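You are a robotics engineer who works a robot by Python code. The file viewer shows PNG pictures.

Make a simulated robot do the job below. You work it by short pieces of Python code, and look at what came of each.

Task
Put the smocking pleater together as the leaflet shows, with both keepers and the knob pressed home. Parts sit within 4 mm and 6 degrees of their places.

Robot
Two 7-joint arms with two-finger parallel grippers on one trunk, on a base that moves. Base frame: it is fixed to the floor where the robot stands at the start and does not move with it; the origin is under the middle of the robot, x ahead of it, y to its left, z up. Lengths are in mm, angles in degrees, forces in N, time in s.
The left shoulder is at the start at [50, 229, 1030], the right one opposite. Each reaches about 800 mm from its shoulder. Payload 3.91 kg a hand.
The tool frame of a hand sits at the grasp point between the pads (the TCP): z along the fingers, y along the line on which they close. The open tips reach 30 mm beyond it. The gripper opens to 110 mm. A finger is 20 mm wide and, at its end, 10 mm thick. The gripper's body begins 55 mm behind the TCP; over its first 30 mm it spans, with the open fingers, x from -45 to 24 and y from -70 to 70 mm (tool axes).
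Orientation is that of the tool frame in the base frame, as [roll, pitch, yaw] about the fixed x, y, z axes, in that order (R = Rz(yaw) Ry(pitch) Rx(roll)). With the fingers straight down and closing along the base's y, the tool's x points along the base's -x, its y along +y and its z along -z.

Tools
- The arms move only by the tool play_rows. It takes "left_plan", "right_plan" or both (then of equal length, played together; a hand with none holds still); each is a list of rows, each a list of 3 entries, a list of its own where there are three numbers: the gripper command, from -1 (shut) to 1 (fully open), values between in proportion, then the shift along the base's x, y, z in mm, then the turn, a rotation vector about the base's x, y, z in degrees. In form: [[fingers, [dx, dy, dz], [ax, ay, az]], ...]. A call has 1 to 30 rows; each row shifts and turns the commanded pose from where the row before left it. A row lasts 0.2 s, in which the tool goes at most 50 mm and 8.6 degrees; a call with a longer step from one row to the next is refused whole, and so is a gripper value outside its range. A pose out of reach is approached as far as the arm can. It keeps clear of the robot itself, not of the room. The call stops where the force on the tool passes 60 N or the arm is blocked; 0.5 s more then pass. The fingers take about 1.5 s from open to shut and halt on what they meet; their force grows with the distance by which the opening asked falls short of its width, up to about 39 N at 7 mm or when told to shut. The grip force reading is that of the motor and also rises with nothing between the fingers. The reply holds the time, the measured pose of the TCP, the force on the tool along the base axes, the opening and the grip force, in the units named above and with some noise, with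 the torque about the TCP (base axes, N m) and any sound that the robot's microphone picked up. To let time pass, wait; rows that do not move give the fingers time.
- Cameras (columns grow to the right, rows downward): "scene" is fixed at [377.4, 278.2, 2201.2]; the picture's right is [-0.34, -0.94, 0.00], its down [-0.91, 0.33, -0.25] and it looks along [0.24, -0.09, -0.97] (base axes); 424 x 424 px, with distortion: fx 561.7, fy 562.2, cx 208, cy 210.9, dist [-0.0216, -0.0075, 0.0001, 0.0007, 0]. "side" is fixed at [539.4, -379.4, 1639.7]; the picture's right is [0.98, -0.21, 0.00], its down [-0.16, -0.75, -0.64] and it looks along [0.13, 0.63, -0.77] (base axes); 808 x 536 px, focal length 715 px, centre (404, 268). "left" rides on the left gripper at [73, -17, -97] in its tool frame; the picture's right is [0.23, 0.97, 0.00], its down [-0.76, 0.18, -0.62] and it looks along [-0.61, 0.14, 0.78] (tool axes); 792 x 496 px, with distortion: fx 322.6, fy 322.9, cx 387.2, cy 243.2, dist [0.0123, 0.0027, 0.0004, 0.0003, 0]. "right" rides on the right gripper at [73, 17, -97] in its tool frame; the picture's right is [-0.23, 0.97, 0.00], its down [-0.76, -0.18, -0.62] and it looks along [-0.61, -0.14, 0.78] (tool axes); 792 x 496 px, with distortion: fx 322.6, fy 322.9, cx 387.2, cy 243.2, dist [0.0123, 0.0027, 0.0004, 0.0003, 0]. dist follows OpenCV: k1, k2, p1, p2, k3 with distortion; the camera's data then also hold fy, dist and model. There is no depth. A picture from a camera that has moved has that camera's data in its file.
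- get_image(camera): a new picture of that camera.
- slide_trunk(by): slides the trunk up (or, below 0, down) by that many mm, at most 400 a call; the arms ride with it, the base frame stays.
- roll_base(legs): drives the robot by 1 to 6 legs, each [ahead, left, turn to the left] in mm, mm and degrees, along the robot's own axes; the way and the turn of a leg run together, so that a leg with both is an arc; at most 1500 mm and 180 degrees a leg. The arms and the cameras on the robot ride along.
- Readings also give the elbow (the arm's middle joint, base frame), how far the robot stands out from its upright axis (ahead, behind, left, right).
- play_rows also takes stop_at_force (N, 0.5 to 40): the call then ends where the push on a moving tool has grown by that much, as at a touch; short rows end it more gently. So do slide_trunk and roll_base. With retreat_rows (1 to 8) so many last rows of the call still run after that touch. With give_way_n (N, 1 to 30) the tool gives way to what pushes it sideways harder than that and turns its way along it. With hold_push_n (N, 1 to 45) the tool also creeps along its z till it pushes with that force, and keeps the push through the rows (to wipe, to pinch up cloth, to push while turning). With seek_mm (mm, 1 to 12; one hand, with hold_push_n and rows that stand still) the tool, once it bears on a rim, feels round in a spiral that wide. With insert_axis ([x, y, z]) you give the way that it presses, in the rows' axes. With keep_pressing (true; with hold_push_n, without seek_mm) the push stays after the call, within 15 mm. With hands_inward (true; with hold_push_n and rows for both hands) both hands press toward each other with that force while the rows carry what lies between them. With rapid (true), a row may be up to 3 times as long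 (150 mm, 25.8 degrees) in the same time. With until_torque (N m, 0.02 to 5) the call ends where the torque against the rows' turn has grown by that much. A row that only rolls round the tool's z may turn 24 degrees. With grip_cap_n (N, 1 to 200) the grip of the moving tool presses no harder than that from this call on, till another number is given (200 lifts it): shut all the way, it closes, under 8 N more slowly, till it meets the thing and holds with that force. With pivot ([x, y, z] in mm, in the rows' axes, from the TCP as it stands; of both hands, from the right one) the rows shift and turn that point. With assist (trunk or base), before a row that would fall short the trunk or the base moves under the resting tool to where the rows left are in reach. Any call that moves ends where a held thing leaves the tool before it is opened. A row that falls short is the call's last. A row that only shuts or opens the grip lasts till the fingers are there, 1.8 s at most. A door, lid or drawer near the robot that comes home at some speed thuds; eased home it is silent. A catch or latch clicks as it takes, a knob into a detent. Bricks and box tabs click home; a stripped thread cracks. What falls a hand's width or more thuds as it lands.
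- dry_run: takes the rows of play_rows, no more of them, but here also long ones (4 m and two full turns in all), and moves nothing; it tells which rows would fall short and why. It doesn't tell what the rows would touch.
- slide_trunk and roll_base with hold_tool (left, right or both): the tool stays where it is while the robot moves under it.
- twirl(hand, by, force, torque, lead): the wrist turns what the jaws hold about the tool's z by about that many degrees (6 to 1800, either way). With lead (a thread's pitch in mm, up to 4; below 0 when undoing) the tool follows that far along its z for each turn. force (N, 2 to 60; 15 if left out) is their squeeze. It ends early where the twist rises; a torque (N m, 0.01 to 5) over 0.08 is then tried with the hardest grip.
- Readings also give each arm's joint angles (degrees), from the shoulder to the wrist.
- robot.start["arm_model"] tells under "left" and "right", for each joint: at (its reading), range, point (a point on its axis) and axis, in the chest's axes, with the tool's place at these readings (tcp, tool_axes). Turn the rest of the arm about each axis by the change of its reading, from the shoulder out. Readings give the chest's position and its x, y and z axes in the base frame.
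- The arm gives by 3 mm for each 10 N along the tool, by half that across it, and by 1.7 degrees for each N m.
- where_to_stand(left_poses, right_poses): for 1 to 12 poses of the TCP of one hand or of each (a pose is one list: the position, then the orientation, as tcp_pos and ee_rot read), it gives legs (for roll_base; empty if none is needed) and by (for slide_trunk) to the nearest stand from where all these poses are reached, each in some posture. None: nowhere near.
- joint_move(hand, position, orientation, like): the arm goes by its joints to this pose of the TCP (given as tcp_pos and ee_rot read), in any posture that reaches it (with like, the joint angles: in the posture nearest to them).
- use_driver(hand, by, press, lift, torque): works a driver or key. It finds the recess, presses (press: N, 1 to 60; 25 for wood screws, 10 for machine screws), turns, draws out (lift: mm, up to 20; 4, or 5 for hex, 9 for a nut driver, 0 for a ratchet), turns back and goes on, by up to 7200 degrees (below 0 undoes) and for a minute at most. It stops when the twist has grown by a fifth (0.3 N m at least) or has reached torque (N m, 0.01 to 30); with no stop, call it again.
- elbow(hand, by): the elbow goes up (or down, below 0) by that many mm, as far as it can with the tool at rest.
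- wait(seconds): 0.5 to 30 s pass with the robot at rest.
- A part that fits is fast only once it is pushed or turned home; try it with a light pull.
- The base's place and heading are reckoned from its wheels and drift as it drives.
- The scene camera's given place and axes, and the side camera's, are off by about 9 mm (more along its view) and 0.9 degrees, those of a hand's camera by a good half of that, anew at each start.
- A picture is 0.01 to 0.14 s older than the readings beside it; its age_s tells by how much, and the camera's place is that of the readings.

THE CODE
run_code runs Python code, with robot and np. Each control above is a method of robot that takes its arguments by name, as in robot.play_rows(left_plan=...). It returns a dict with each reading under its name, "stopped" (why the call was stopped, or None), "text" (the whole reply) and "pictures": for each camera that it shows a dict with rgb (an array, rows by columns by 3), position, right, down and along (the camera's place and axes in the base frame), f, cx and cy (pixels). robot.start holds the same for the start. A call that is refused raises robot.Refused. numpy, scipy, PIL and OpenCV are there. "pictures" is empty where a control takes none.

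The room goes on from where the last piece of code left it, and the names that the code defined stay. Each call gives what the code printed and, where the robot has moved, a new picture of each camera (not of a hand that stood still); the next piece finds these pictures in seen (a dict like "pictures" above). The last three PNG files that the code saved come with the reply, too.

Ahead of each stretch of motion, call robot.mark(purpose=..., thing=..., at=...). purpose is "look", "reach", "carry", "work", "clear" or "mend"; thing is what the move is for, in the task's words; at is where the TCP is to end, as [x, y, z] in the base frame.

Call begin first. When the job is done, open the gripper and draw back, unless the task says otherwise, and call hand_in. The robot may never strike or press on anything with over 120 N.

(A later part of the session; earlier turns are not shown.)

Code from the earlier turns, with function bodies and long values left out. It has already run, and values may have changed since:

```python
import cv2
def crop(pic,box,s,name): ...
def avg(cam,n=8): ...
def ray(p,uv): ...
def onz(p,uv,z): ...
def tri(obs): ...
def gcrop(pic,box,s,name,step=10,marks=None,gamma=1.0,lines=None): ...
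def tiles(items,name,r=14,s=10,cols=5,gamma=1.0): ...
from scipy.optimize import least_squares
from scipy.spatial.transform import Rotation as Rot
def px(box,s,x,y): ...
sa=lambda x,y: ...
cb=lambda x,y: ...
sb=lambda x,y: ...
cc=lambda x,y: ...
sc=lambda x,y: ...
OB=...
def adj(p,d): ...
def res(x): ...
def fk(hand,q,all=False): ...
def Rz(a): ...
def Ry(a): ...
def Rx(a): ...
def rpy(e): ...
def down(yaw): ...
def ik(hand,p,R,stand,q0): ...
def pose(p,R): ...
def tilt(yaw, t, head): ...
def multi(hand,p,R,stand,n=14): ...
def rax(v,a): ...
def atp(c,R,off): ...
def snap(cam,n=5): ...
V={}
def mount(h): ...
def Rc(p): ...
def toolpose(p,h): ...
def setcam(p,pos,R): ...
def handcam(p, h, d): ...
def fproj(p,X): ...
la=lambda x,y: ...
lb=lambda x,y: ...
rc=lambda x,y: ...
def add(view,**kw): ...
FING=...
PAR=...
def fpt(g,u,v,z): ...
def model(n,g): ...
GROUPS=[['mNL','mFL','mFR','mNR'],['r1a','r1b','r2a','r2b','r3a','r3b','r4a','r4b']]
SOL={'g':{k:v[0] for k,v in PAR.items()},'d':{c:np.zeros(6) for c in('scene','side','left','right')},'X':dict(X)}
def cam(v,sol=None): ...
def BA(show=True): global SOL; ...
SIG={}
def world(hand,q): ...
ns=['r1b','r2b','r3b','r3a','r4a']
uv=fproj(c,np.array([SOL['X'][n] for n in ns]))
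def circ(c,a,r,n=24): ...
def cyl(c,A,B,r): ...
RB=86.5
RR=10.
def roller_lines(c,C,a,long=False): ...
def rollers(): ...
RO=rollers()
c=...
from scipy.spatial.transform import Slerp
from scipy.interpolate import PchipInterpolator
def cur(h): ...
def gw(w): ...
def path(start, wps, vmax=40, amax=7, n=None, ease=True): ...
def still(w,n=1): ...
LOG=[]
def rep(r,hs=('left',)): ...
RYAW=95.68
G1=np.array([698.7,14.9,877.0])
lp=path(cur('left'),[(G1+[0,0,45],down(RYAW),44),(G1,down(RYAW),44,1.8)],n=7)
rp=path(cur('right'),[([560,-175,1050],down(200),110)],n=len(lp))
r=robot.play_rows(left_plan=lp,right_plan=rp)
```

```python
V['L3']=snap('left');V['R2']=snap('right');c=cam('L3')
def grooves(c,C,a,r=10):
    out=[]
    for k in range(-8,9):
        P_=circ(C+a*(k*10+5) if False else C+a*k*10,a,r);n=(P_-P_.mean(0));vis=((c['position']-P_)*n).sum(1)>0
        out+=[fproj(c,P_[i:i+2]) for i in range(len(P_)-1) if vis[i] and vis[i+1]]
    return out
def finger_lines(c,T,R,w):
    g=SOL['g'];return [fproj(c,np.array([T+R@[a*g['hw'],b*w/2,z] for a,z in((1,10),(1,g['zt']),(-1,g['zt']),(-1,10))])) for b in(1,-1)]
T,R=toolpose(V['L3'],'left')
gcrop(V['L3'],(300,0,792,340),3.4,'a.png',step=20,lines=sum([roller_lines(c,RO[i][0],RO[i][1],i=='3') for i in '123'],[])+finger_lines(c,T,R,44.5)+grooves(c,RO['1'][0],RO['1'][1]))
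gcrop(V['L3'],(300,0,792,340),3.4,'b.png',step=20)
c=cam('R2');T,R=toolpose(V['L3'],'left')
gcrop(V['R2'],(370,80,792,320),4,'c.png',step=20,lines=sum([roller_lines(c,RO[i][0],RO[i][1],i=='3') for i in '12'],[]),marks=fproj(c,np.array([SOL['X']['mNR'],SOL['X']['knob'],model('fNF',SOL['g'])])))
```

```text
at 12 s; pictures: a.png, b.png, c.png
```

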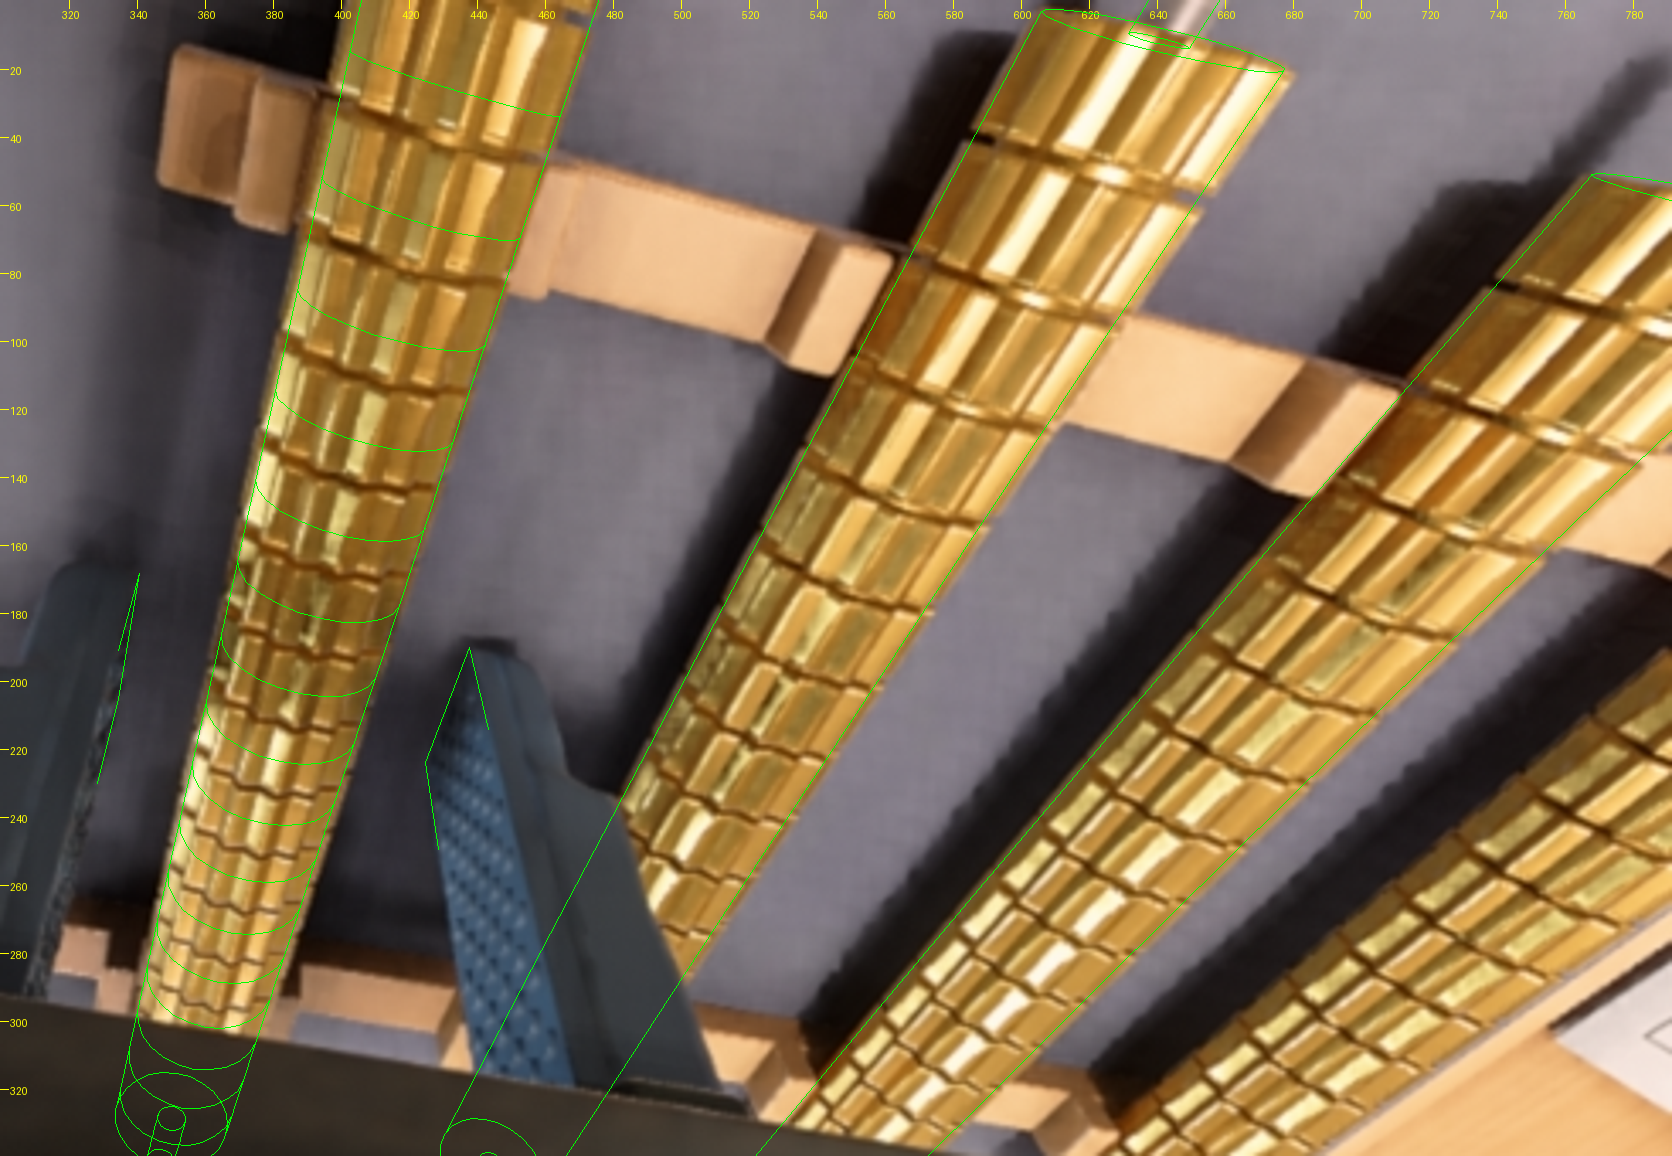

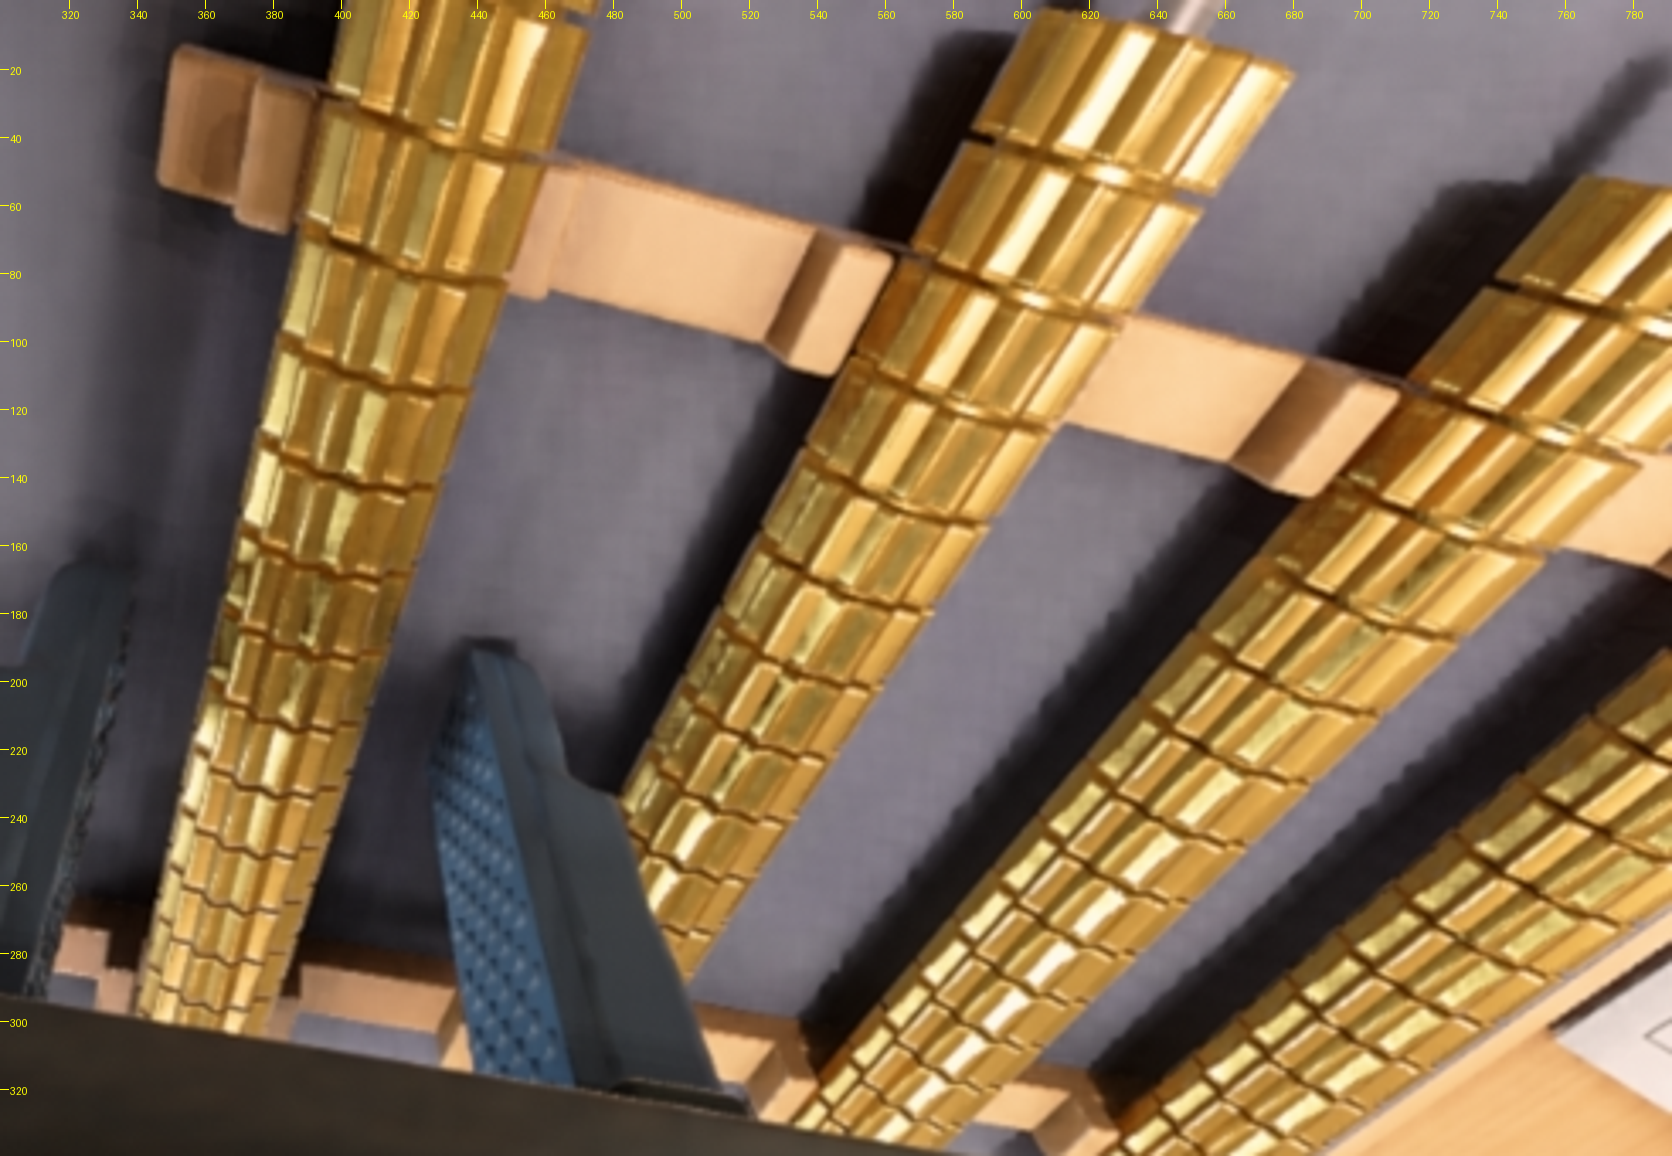

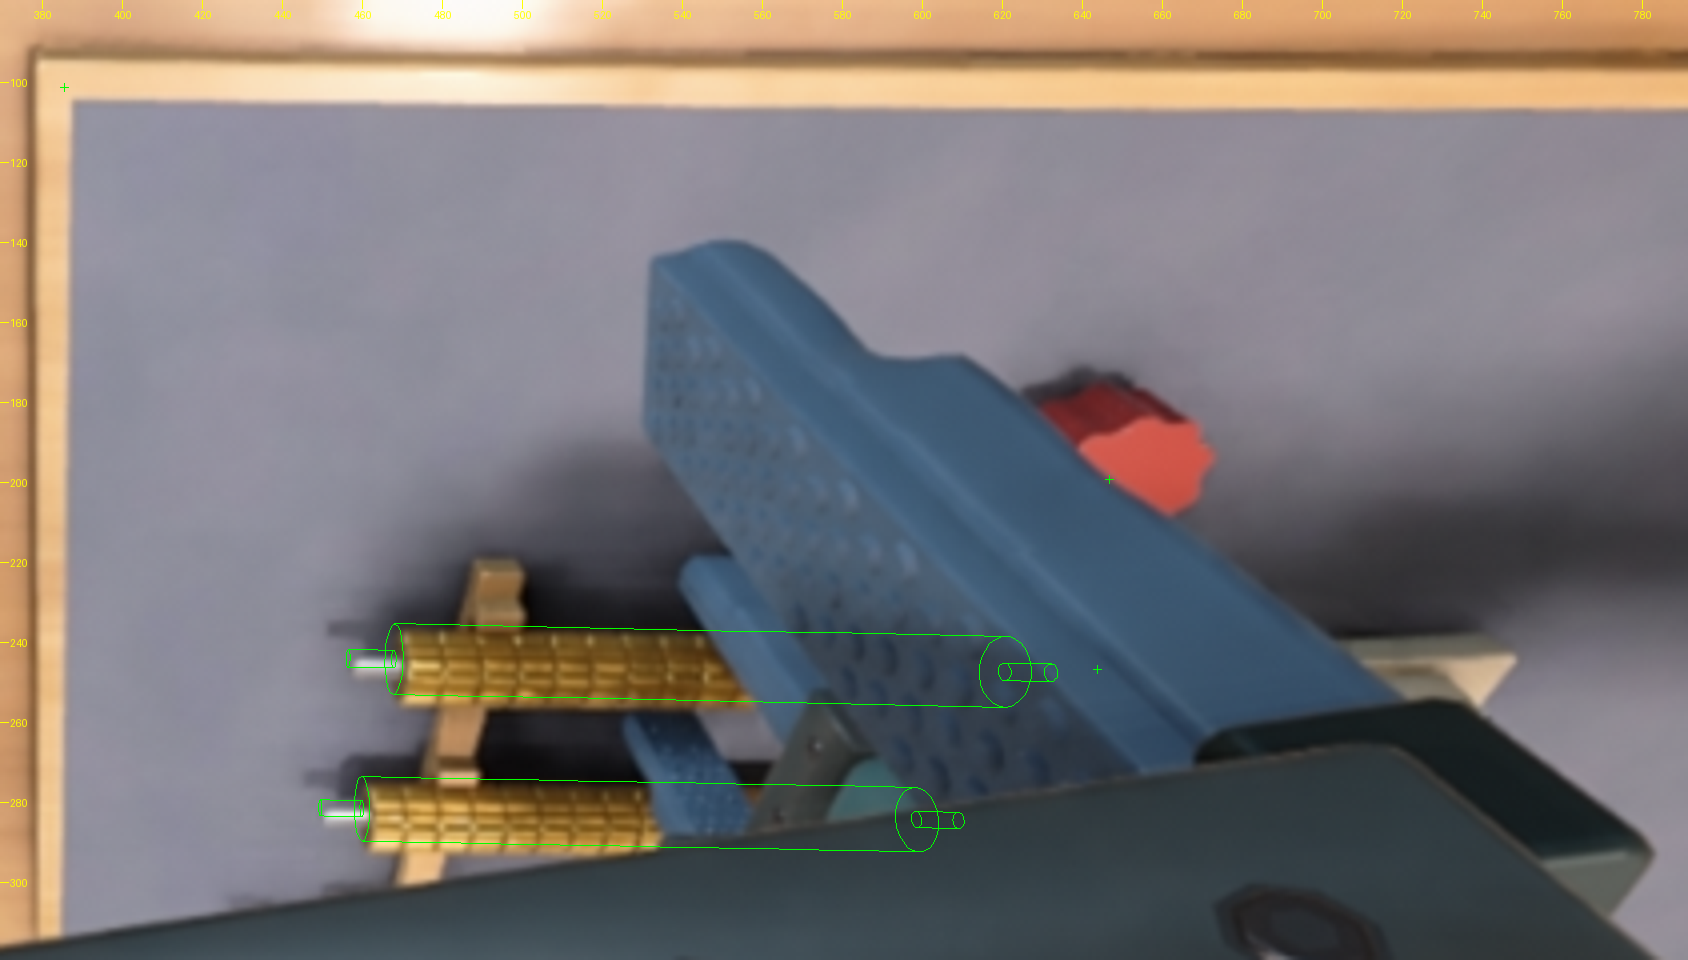

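```python
add('R2',mNR=(387.3,104.6),r1b=(457.7,246.2),r2b=(450.2,283.7),fNB=(748.8,243.9))
BA()
RO=rollers();RR=10.4
def groove_fit(v,C,a,lo=-70,hi=55,r=10.3,span=50):
    c=cam(v);img=c['rgb'].astype(np.float32).mean(2);ss=np.arange(lo,hi,.1);prof=[]
    to=c['position']-C;to-=a*(to@a);to/=np.linalg.norm(to);w=np.cross(a,to)
    for th in np.radians(np.linspace(-span,span,21)):
        uv=fproj(c,C+np.outer(ss,a)+r*(np.cos(th)*to+np.sin(th)*w)).astype(np.float32)
        prof.append(np.log(cv2.remap(img,uv[None,:,0],uv[None,:,1],cv2.INTER_CUBIC)[0].clip(5)))
    from scipy.ndimage import gaussian_filter1d as gf
    from scipy.signal import find_peaks
    p=np.mean(prof,0);d=gf(p,15)-gf(p,2);pk,_=find_peaks(d,distance=70,height=.03)
    return ss[pk]
for v,i,lo,hi in(('L3','1',-68,55),('L3','2',-83,10),('L2','1',-60,80),('L2','2',-70,80),('L2','4',-83,60),('L2','3',-83,50)):
    print(v,i,groove_fit(v,RO[i][0],RO[i][1],lo,hi))
CMD={'left':[np.array([699,15,1000.]),down(95.7)],'right':None}
def accum(h,rows):
    for g,dp,dr in rows: CMD[h][0]=CMD[h][0]+dp;CMD[h][1]=Rot.from_rotvec(np.radians(dr)).as_matrix()@CMD[h][1]
accum('left',lp);print('cmd',CMD['left'][0],Rot.from_matrix(CMD['left'][1]).as_euler('xyz',degrees=True))
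robot.mark(purpose='reach',thing='first roller',at=G1.tolist())
r=robot.play_rows(left_plan=still(0));rep(r)
V['L4']=snap('left');T,R=toolpose(V['L4'],'left')
print(groove_fit('L4',RO['1'][0],RO['1'][1],-68,55)); print('roller in tool',R.T@(RO['1'][0]-T),R.T@RO['1'][1])
```

```text
cost 54.6 259
{'fx': (781.3, 0.65), 'fy': (207.05, 0.52), 'fyaw': (11.12, 0.12), 'pl': (104.0, 0.25), 'pw': (54.59, 0.21), 'pz': (855.22, 1.0), 'ci': (87.79, 0.26), 'co': (99.13, 0.25), 'cz': (912.35, 1.01), 'cv': (0.09, 0.26), 'wt': (28.26, 0.18), 'wb': (37.54, 0.23), 'hw': (9.67, 0.18), 'zt': (29.86, 0.68), 'dx': (1.35, 0.46), 'dy': (-0.33, 0.99), 'dyaw': (0.16, 0.08), 'sv': (10.5, 5.0), 'sz': (873.0, 9.0)}
scene [  4.81  -3.86 -10.52  -0.91   0.4   -0.38] +- [4.96 4.77 2.93 0.2  0.21 0.12]
side [-1.17 -3.56 -6.4  -0.2   0.71  0.06] +- [1.97 1.39 2.16 0.11 0.12 0.11]
left [ 2.82  0.2  -4.09  0.28 -0.14 -0.6 ] +- [0.41 0.41 0.83 0.06 0.07 0.1 ]
right [-3.51 -6.47  3.95 -0.21  0.27 -0.09] +- [0.38 0.34 0.8  0.06 0.07 0.1 ]
mNL [492.86 557.49 842.02]; mFL [872.   597.17 842.01]; mFR [ 949.95 -139.18  841.99]; mNR [ 571.47 -179.07  842.03]; r1a [688.14 114.28 860.92]; r1b [707.66 -82.58 861.  ]; r2a [746.85 120.79 860.93]; r2b [766.83 -76.37 860.97]; r3a [806.35 127.15 860.98]; r3b [827.9  -89.48 860.95]; r4a [865.02 132.72 860.97]; r4b [885.18 -63.69 861.01]; knob [625.75  88.48 865.15]; k1 [826.48 341.7  865.42]; k2 [526.13 493.29 866.15]; 
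worst [('L1', '(1, -1)', [1.7, 0.0]), ('R1', '(1, -1)', [-1.1, 0.5]), ('L1', '(-1, -1)', [1.1, 0.3]), ('R1', '(-1, -1)', [0.3, 0.8]), ('R1', 'mFR', [-0.8, 0.4]), ('R1', '(1, 1)', [-0.2, 0.8]), ('L', 'fNB', [-0.8, 0.1]), ('L1', '(1, 1)', [-0.7, -0.4]), ('L1', 'cFitB', [-0.8, 0.0]), ('L1', 'cNobF', [-0.3, -0.7])]
L3 1 [-66.1 -56.  -46.1 -36.2 -26.3 -16.3  -6.4   3.6  13.5  23.5  33.2  43.4  52. ]
L3 2 [-76.  -65.9 -55.8 -45.9 -35.9 -26.  -16.   -6.    3.9]
L2 1 [-55.1 -45.  -35.  -24.9 -14.9  -4.8   5.3  15.4  25.4  35.6  45.5  55.6  65.7  75.8]
L2 2 [-65.3 -55.1 -45.  -35.  -24.9 -14.7  -4.7   5.4  15.4  25.5  35.6  45.6  55.7  65.7  75.7]
L2 4 [-75.7 -65.6 -55.4 -45.3 -35.3 -25.1 -15.   -4.9   5.1  15.2  25.2  35.2  45.4  55.5]
L2 3 [-75.8 -65.7 -55.5 -45.4 -35.3 -25.2 -15.1  -5.    5.   15.1  25.2  35.2  45.3]
cmd [698.8   16.27 877.9 ] [179.76   0.03  95.71]
t 12.7 stopped=None
 left [697.8   15.79 878.28] rpy [179.95  -0.03  95.69] (read [698.3, 15.9, 878.4]) F [-2.8, 0.1, 0.2] M [-0.04, 0.07, 0.02] w 19.5 g 39.0 q [105.0, 29.4, -114.4, 95.4, 102.0, -72.4, -3.2] | chest z 1090.6 
 ['left_mean force: [-0.99, 0.13, 0.19]', 'right_mean force: [0.18, -0.09, -0.06]', "left joints allow a turn about the tool's z of: [170.0, -190.0]"]
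[-65.9 -55.8 -45.8 -35.8 -25.8 -15.7  -5.8   4.3  14.3  24.4  34.3  44.4]
roller in tool [ 0.04  0.09 17.32] [-1. -0. -0.]
at 13 s; pictures: scene, left, side
```

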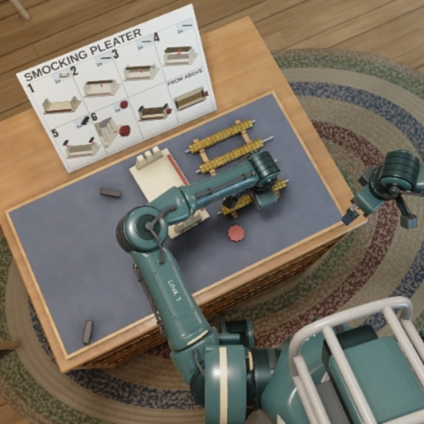

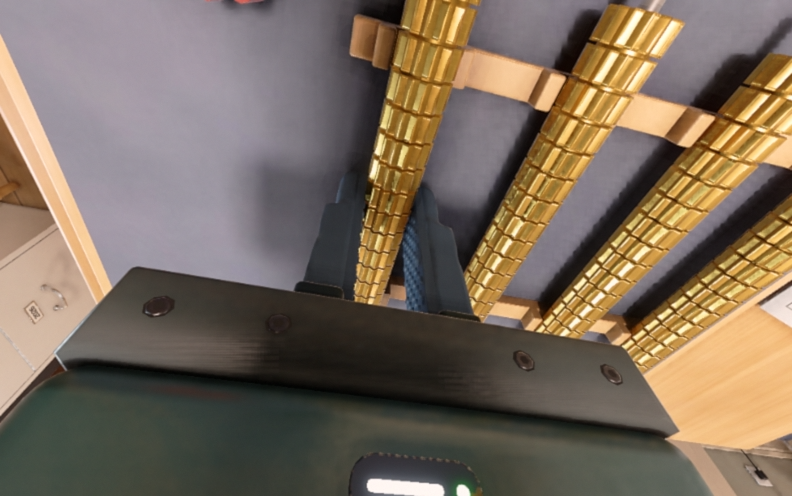

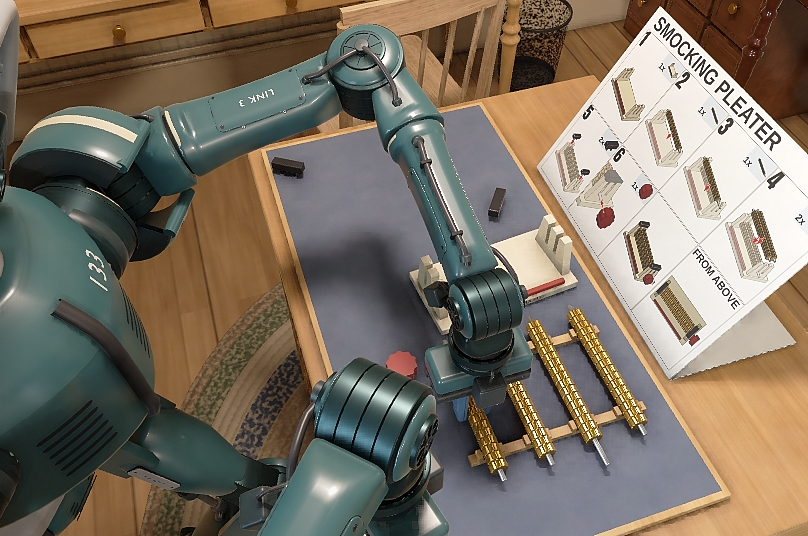

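```python
l2=lambda x,y:px((330,0),4,x,y);l3=lambda x,y:px((300,0),3.4,x,y);r2=lambda x,y:px((370,80),4,x,y)
add('L3',kA=l3(177,44),kB=l3(157,182));add('L2',kB=l2(151,80),kC=l2(55,684),kD=l2(47,730))
add('L1',kA=lb(727,355),kB=lb(672,366),kC=lb(227,468),kD=lb(178,483));add('R1',kA=rc(680,92),kB=rc(607,130),kC=rc(172,455),kD=rc(122,487))
add('S',kA=sb(325,432),kB=sb(345,478),kC=sb(530,940),kD=sb(553,988));add('R2',kC=r2(520,572),kD=r2(476,570))
SIG.update(L3=.8,R2=.5)
GROUPS.append(['kA','kB','kC','kD'])
PAR['pl']=(105,.25);PAR['pw']=(55,.25)
GRV={}
def groove_obs(v,i,lo,hi,store=True):
    C,a=RO[i][:2];c=cam(v);s=groove_fit(v,C,a,lo,hi);k=np.round((s-5.09)/10.18);ok=np.abs(s-5.09-k*10.18)<2.5
    to=c['position']-C;to-=a*(to@a);to/=np.linalg.norm(to)
    GRV[(v,i)]=(k[ok],fproj(c,C+np.outer(s[ok],a)+9.1*to))
for v,i,lo,hi in(('L3','1',-68,47),('L3','2',-83,10),('L2','1',-60,80),('L2','2',-70,80),('L2','4',-83,60),('L2','3',-83,50)):groove_obs(v,i,lo,hi)
PAR['gp']=(10.18,.1)
SOL['e']={}
def cam(v,sol=None):
    sol=sol or SOL;p=V[v] if isinstance(v,str) else v;h=p['cam']
    if h in('scene','side'): return adj(p,sol['d'][h])
    q=handcam(p,h,sol['d'][h])
    if isinstance(v,str):
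        if v in sol['e']: q=adj(q,sol['e'][v])
        if v in('L','R'):
            g=sol['g'];Q=Rz(g['dyaw']);q=setcam(q,Q@q['position']+[g['dx'],g['dy'],0],Q@Rc(q))
    return q
EXTRA=[]
def BA(show=True):
    global SOL
    gk=list(PAR);dk=list(SOL['d']);g0={k:SOL['g'].get(k,PAR[k][0]) for k in gk}
    free=[n for n in OB if model(n,g0) is None and len(OB[n])>1]
    X0=[SOL['X'][n] if n in SOL['X'] else tri([(cam(v),uv) for v,uv in OB[n].items()])[0] for n in free]
    views=sorted({v for n in OB for v in OB[n]}|set(FING));hv=[v for v in views if V[v]['cam'] in('left','right')]
    x0=np.r_[[g0[k] for k in gk],np.ravel([SOL['d'][c] for c in dk]),np.ravel([SOL['e'].get(v,np.zeros(6)) for v in hv]),np.ravel(X0)]
    def unpack(x):
        n=len(gk);m=n+24+6*len(hv);return {'g':dict(zip(gk,x[:n])),'d':dict(zip(dk,x[n:n+24].reshape(4,6))),'e':dict(zip(hv,x[n+24:m].reshape(-1,6))),'X':dict(zip(free,x[m:].reshape(-1,3)))}
    nsv={v:[n for n in OB if v in OB[n] and (n in free or model(n,g0) is not None)] for v in views};uvv={v:np.array([OB[n][v] for n in nsv[v]]) for v in views}
    def f(x,rep=None):
        s=unpack(x);g=s['g'];r=[];Pt={n:(s['X'][n] if n in s['X'] else model(n,g)) for n in OB};cs={}
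        for v in views:
            c=cs[v]=cam(v,s);ns=nsv[v]
            if ns:
                e=fproj(c,np.array([Pt[n] for n in ns]))-uvv[v];r.append(e.ravel()/SIG.get(v,.4))
                if rep is not None: rep+=[(v,n,ee) for n,ee in zip(ns,e)]
            if v in FING:
                h=V[v]['cam'];T,R=toolpose(V[v],h);c=handcam(V[v],h,s['d'][h])
                e=fproj(c,np.array([T+R@[a*g['hw'],b*55,g['zt']] for a,b in FING[v]]))-np.array(list(FING[v].values()));r.append(e.ravel()/.7)
                if rep is not None: rep+=[(v,str(n),ee) for n,ee in zip(FING[v],e)]
        for (v,i),(k,uv) in GRV.items():
            A,B=s['X']['r'+i+'a'],s['X']['r'+i+'b'];a=(B-A)/np.linalg.norm(B-A);C=(A+B)/2-(a*10 if i=='3' else 0);c=cs[v]
            to=c['position']-C;to-=a*(to@a);to/=np.linalg.norm(to)
            e=fproj(c,C+np.outer((k+.5)*g['gp'],a)+9.1*to)-uv;t=uv[-1]-uv[0];r.append(e@(t/np.linalg.norm(t))/1.)
        for c in dk:
            k=1 if c in('scene','side') else .55
            r+= [s['d'][c][:3]/(6*k),s['d'][c][3:]/(.55*k)]
        for v in hv:
            k=1 if V[v]['cam']=='left' else 2
            r+=[s['e'][v][:3]/(.35*k),s['e'][v][3:]/(.05*k)]
        r.append([(g[k]-PAR[k][0])/PAR[k][1] for k in gk])
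        for G in GROUPS:
            z=np.array([s['X'][n][2] for n in G]);r.append((z-z.mean())/.2)
        for fn in EXTRA:r.append(fn(s,cs))
        return np.concatenate(r)
    s=least_squares(f,x0,loss='soft_l1',f_scale=2,x_scale='jac',max_nfev=25);SOL=unpack(s.x)
    sd_=np.sqrt(np.diag(np.linalg.pinv(s.jac.T@s.jac)))
    if show:
        print('cost',round(s.cost,1),len(s.fun));print({k:(round(float(v),2),round(float(e),2)) for (k,v),e in zip(SOL['g'].items(),sd_)})
        for i,c in enumerate(dk):print(c,SOL['d'][c],'+-',sd_[len(gk)+6*i:len(gk)+6*i+6])
        print({v:np.round(e,2).tolist() for v,e in SOL['e'].items()})
        for n in free:print(n,SOL['X'][n],end='; ')
        rep=[];f(s.x,rep);print('\nworst',[(v,n,np.round(e,1).tolist()) for v,n,e in sorted(rep,key=lambda t:-np.linalg.norm(t[2]))[:10]])
import time;t0=time.time();BA();print(time.time()-t0)
RO=rollers()
print(groove_fit('L4',RO['1'][0],RO['1'][1],-68,55)); print('roller in tool',R.T@(RO['1'][0]-T),R.T@RO['1'][1])
```

```text
cost 63.6 421
{'fx': (782.58, 0.58), 'fy': (207.06, 0.49), 'fyaw': (11.14, 0.12), 'pl': (104.79, 0.2), 'pw': (54.91, 0.16), 'pz': (851.43, 1.04), 'ci': (88.26, 0.26), 'co': (99.61, 0.24), 'cz': (909.04, 1.01), 'cv': (0.18, 0.26), 'wt': (28.4, 0.18), 'wb': (37.71, 0.22), 'hw': (9.63, 0.13), 'zt': (29.83, 0.68), 'dx': (-0.06, 0.87), 'dy': (-0.15, 1.42), 'dyaw': (0.13, 0.1), 'sv': (10.5, 5.0), 'sz': (873.0, 9.0), 'gp': (10.17, 0.03)}
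scene [ 3.45 -2.48 -7.82 -0.94  0.37 -0.39] +- [4.81 4.67 2.76 0.19 0.21 0.12]
side [-1.59 -5.95 -5.94 -0.23  0.69  0.04] +- [1.95 1.31 2.03 0.1  0.12 0.11]
left [ 2.08  0.56 -3.27  0.3  -0.02 -0.56] +- [0.32 0.31 0.77 0.08 0.08 0.1 ]
right [-3.69 -6.07  3.35 -0.01  0.4  -0.02] +- [0.36 0.36 0.78 0.11 0.12 0.11]
{'L': [0.04, -0.08, -0.1, -0.01, 0.01, -0.01], 'L1': [0.03, -0.14, 0.14, -0.02, -0.01, 0.03], 'L2': [0.12, 0.36, -0.1, 0.03, -0.01, -0.01], 'L3': [0.07, 0.05, 0.07, -0.0, -0.0, -0.01], 'R': [-0.15, 0.34, 0.09, 0.05, -0.0, 0.05], 'R1': [-0.2, -0.21, 0.46, -0.02, -0.03, -0.05], 'R2': [-0.8, -0.73, -0.45, -0.08, 0.11, -0.02]}
mNL [492.8  558.91 838.63]; mFL [873.53 598.92 838.62]; mFR [ 951.86 -140.95  838.6 ]; mNR [ 571.03 -181.03  838.66]; r1a [688.82 114.21 857.66]; r1b [708.34 -83.86 857.64]; r2a [747.86 120.64 857.67]; r2b [767.84 -77.56 857.63]; r3a [807.61 126.81 857.7 ]; r3b [829.32 -90.93 857.64]; r4a [867.25 133.15 857.64]; r4b [886.79 -64.91 857.69]; knob [626.15  87.9  861.81]; k1 [827.96 342.46 861.83]; k2 [526.16 494.8  862.45]; kA [666.46  78.18 844.62]; kB [667.26  65.78 844.49]; kC [678.81 -41.62 844.58]; kD [680.15 -53.51 844.54]; 
worst [('R1', 'kB', [1.8, 0.0]), ('R1', '(-1, -1)', [1.0, 0.2]), ('R1', 'kA', [-0.8, -0.5]), ('L3', 'kA', [0.6, -0.5]), ('S', 'kC', [0.0, -0.8]), ('L1', 'cNobF', [-0.2, -0.7]), ('R1', 'kD', [0.7, -0.2]), ('L1', 'cFitB', [-0.7, 0.0]), ('R1', '(1, 1)', [-0.1, 0.7]), ('S', 'cFitF', [0.7, 0.1])]
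3.315526247024536
[-65.9 -55.6 -45.4 -35.2 -24.9 -14.6  -4.5   5.8  16.   26.3  36.4  46.7]
roller in tool [-0.7   0.7  20.63] [-1. -0. -0.]
at 13 s; pictures: none, as the robot has not moved
```

```python
add('L1',sFiF=la(586,1072),sFiB=la(680,1052),sNoF=la(366,262),sNoB=la(477,230))
BA(False);print({k:round(float(v),2) for k,v in SOL['g'].items()})
def go(h,wps,grip=None,**kw):
    pk={k:kw.pop(k) for k in('vmax','amax','n','ease') if k in kw}
    rows=path(CMD[h],wps,**pk)
    d=robot.dry_run(**{h+'_plan':rows})['text']
    if 'every row is in reach' not in d: print('DRY',d);raise SystemError('not in reach')
    r=robot.play_rows(**{h+'_plan':rows},**kw)
    if r['stopped']: CMD[h]=list(cur(h))
    else: accum(h,rows)
    rep(r,(h,));print(' cmd',CMD[h][0],Rot.from_matrix(CMD[h][1]).as_euler('xyz',degrees=True),len(rows),'rows');return r
g=SOL['g'];RP=down(180+g['fyaw'])
INH=np.array([-1.3,0,20.6])
def tcp_for(C,R,inh): return np.array(C)-R@inh
H=tcp_for(fpt(g,0,10.6,954),RP,INH)
robot.mark(purpose='carry',thing='first roller',at=tcp_for(fpt(g,0,10.6,876),RP,INH).tolist())
r=go('left',[(CMD['left'][0]+[0,0,45],down(RYAW),0,1.6),(CMD['left'][0]+[6,22,88],down(RYAW+12),0),(H,RP,0)])
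V['L5']=snap('left');V['S5']=snap('side')
```

```text
{'fx': 782.58, 'fy': 207.07, 'fyaw': 11.17, 'pl': 104.8, 'pw': 54.92, 'pz': 851.41, 'ci': 88.34, 'co': 99.69, 'cz': 909.01, 'cv': 0.27, 'wt': 28.4, 'wb': 37.72, 'hw': 9.63, 'zt': 29.82, 'dx': -0.06, 'dy': -0.21, 'dyaw': 0.14, 'sv': 10.49, 'sz': 871.03, 'gp': 10.17}
t 17.1 stopped=None
 left [778.31 216.49 973.74] rpy [ 179.57    0.09 -168.92] (read [778.1, 217.0, 973.6]) F [0.0, 0.3, -4.9] M [-0.01, 0.0, -0.01] w 19.8 g 38.9 q [123.8, 54.7, -124.1, 91.7, 108.5, -84.6, 61.2] | chest z 1090.5 
 ["left joints allow a turn about the tool's z of: [230.0, -110.0]"]
 cmd [779.26 217.22 974.6 ] [-180.      0.   -168.83] 17 rows
at 17 s; pictures: scene, left, side
```

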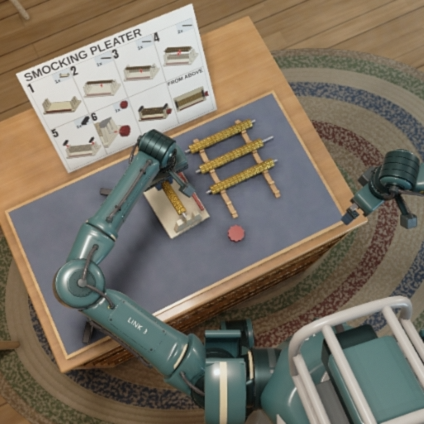

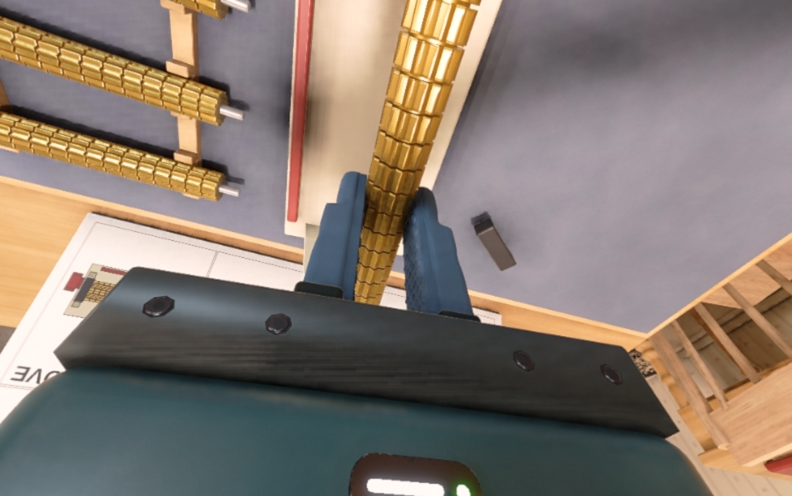

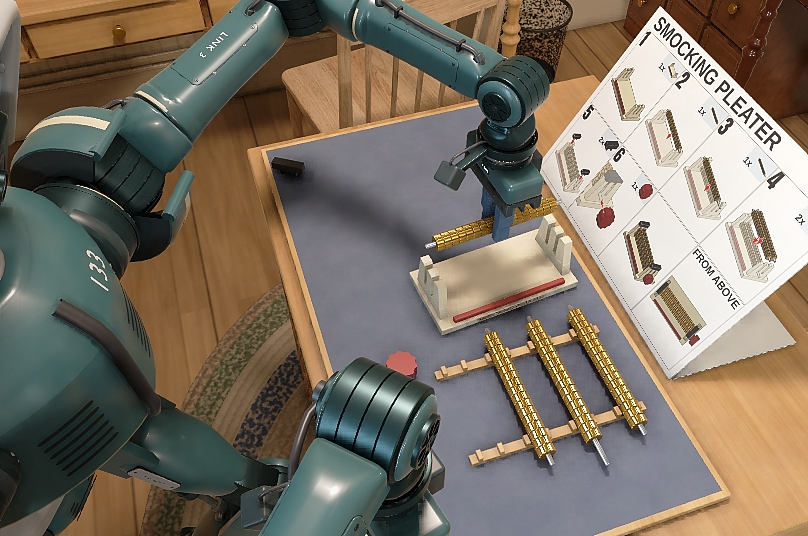

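```python
def frame_lines(c,g=None,sw=3.2):
    g=g or SOL['g'];out=[]
    def ln(pts): 
        P_=np.array([fpt(g,*p) for p in pts]);out.append(fproj(c,np.concatenate([np.linspace(P_[i],P_[i+1],4) for i in range(len(P_)-1)])))
    ln([(-g['pl'],-g['pw'],g['pz']),(g['pl'],-g['pw'],g['pz']),(g['pl'],g['pw'],g['pz']),(-g['pl'],g['pw'],g['pz']),(-g['pl'],-g['pw'],g['pz'])])
    for u in(-g['co'],-g['ci'],g['ci'],g['co']):
        pr=[(-g['wb'],g['pz']),(-g['wt'],g['cz'])]
        for s in(-g['sv'],g['sv']):pr+=[(s-sw,g['cz']),(s-sw,g['sz']),(s+sw,g['sz']),(s+sw,g['cz'])]
        pr+=[(g['wt'],g['cz']),(g['wb'],g['pz'])]
        ln([(u,v+g['cv'],z) for v,z in pr])
    return out
def held(v='L5',inh=None):
    T,R=toolpose(V[v],'left');return T+R@(INH if inh is None else inh),-R[:,0]
def infr(P_,g=None):
    g=g or SOL['g'];return Rz(g['fyaw']).T@(np.array(P_)-[g['fx'],g['fy'],0])
C,a=held();print('roller in frame',infr(C),infr(C+a*94),infr(C-a*94));print(groove_fit('L5',C,a,-68,47))
c=cam('L5');gcrop(V['L5'],(150,0,540,320),4,'a.png',step=20,lines=frame_lines(c)+roller_lines(c,C,a)+sum([roller_lines(c,RO[i][0],RO[i][1],i=='3') for i in '234'],[]))
c=cam('S5');gcrop(V['S5'],(400,180,590,340),8,'b.png',lines=frame_lines(c)+roller_lines(c,C,a))
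gcrop(V['S5'],(400,180,590,340),8,'c.png')
```

```text
roller in frame [ -1.03  10.22 953.15] [ 92.97  10.07 953.3 ] [-95.03  10.37 953.  ]
[-66.5 -56.2 -46.1 -35.9 -25.7 -15.5  -5.1   5.1  15.4  25.6  35.9  46.2]
at 17 s; pictures: a.png, b.png, c.png
```

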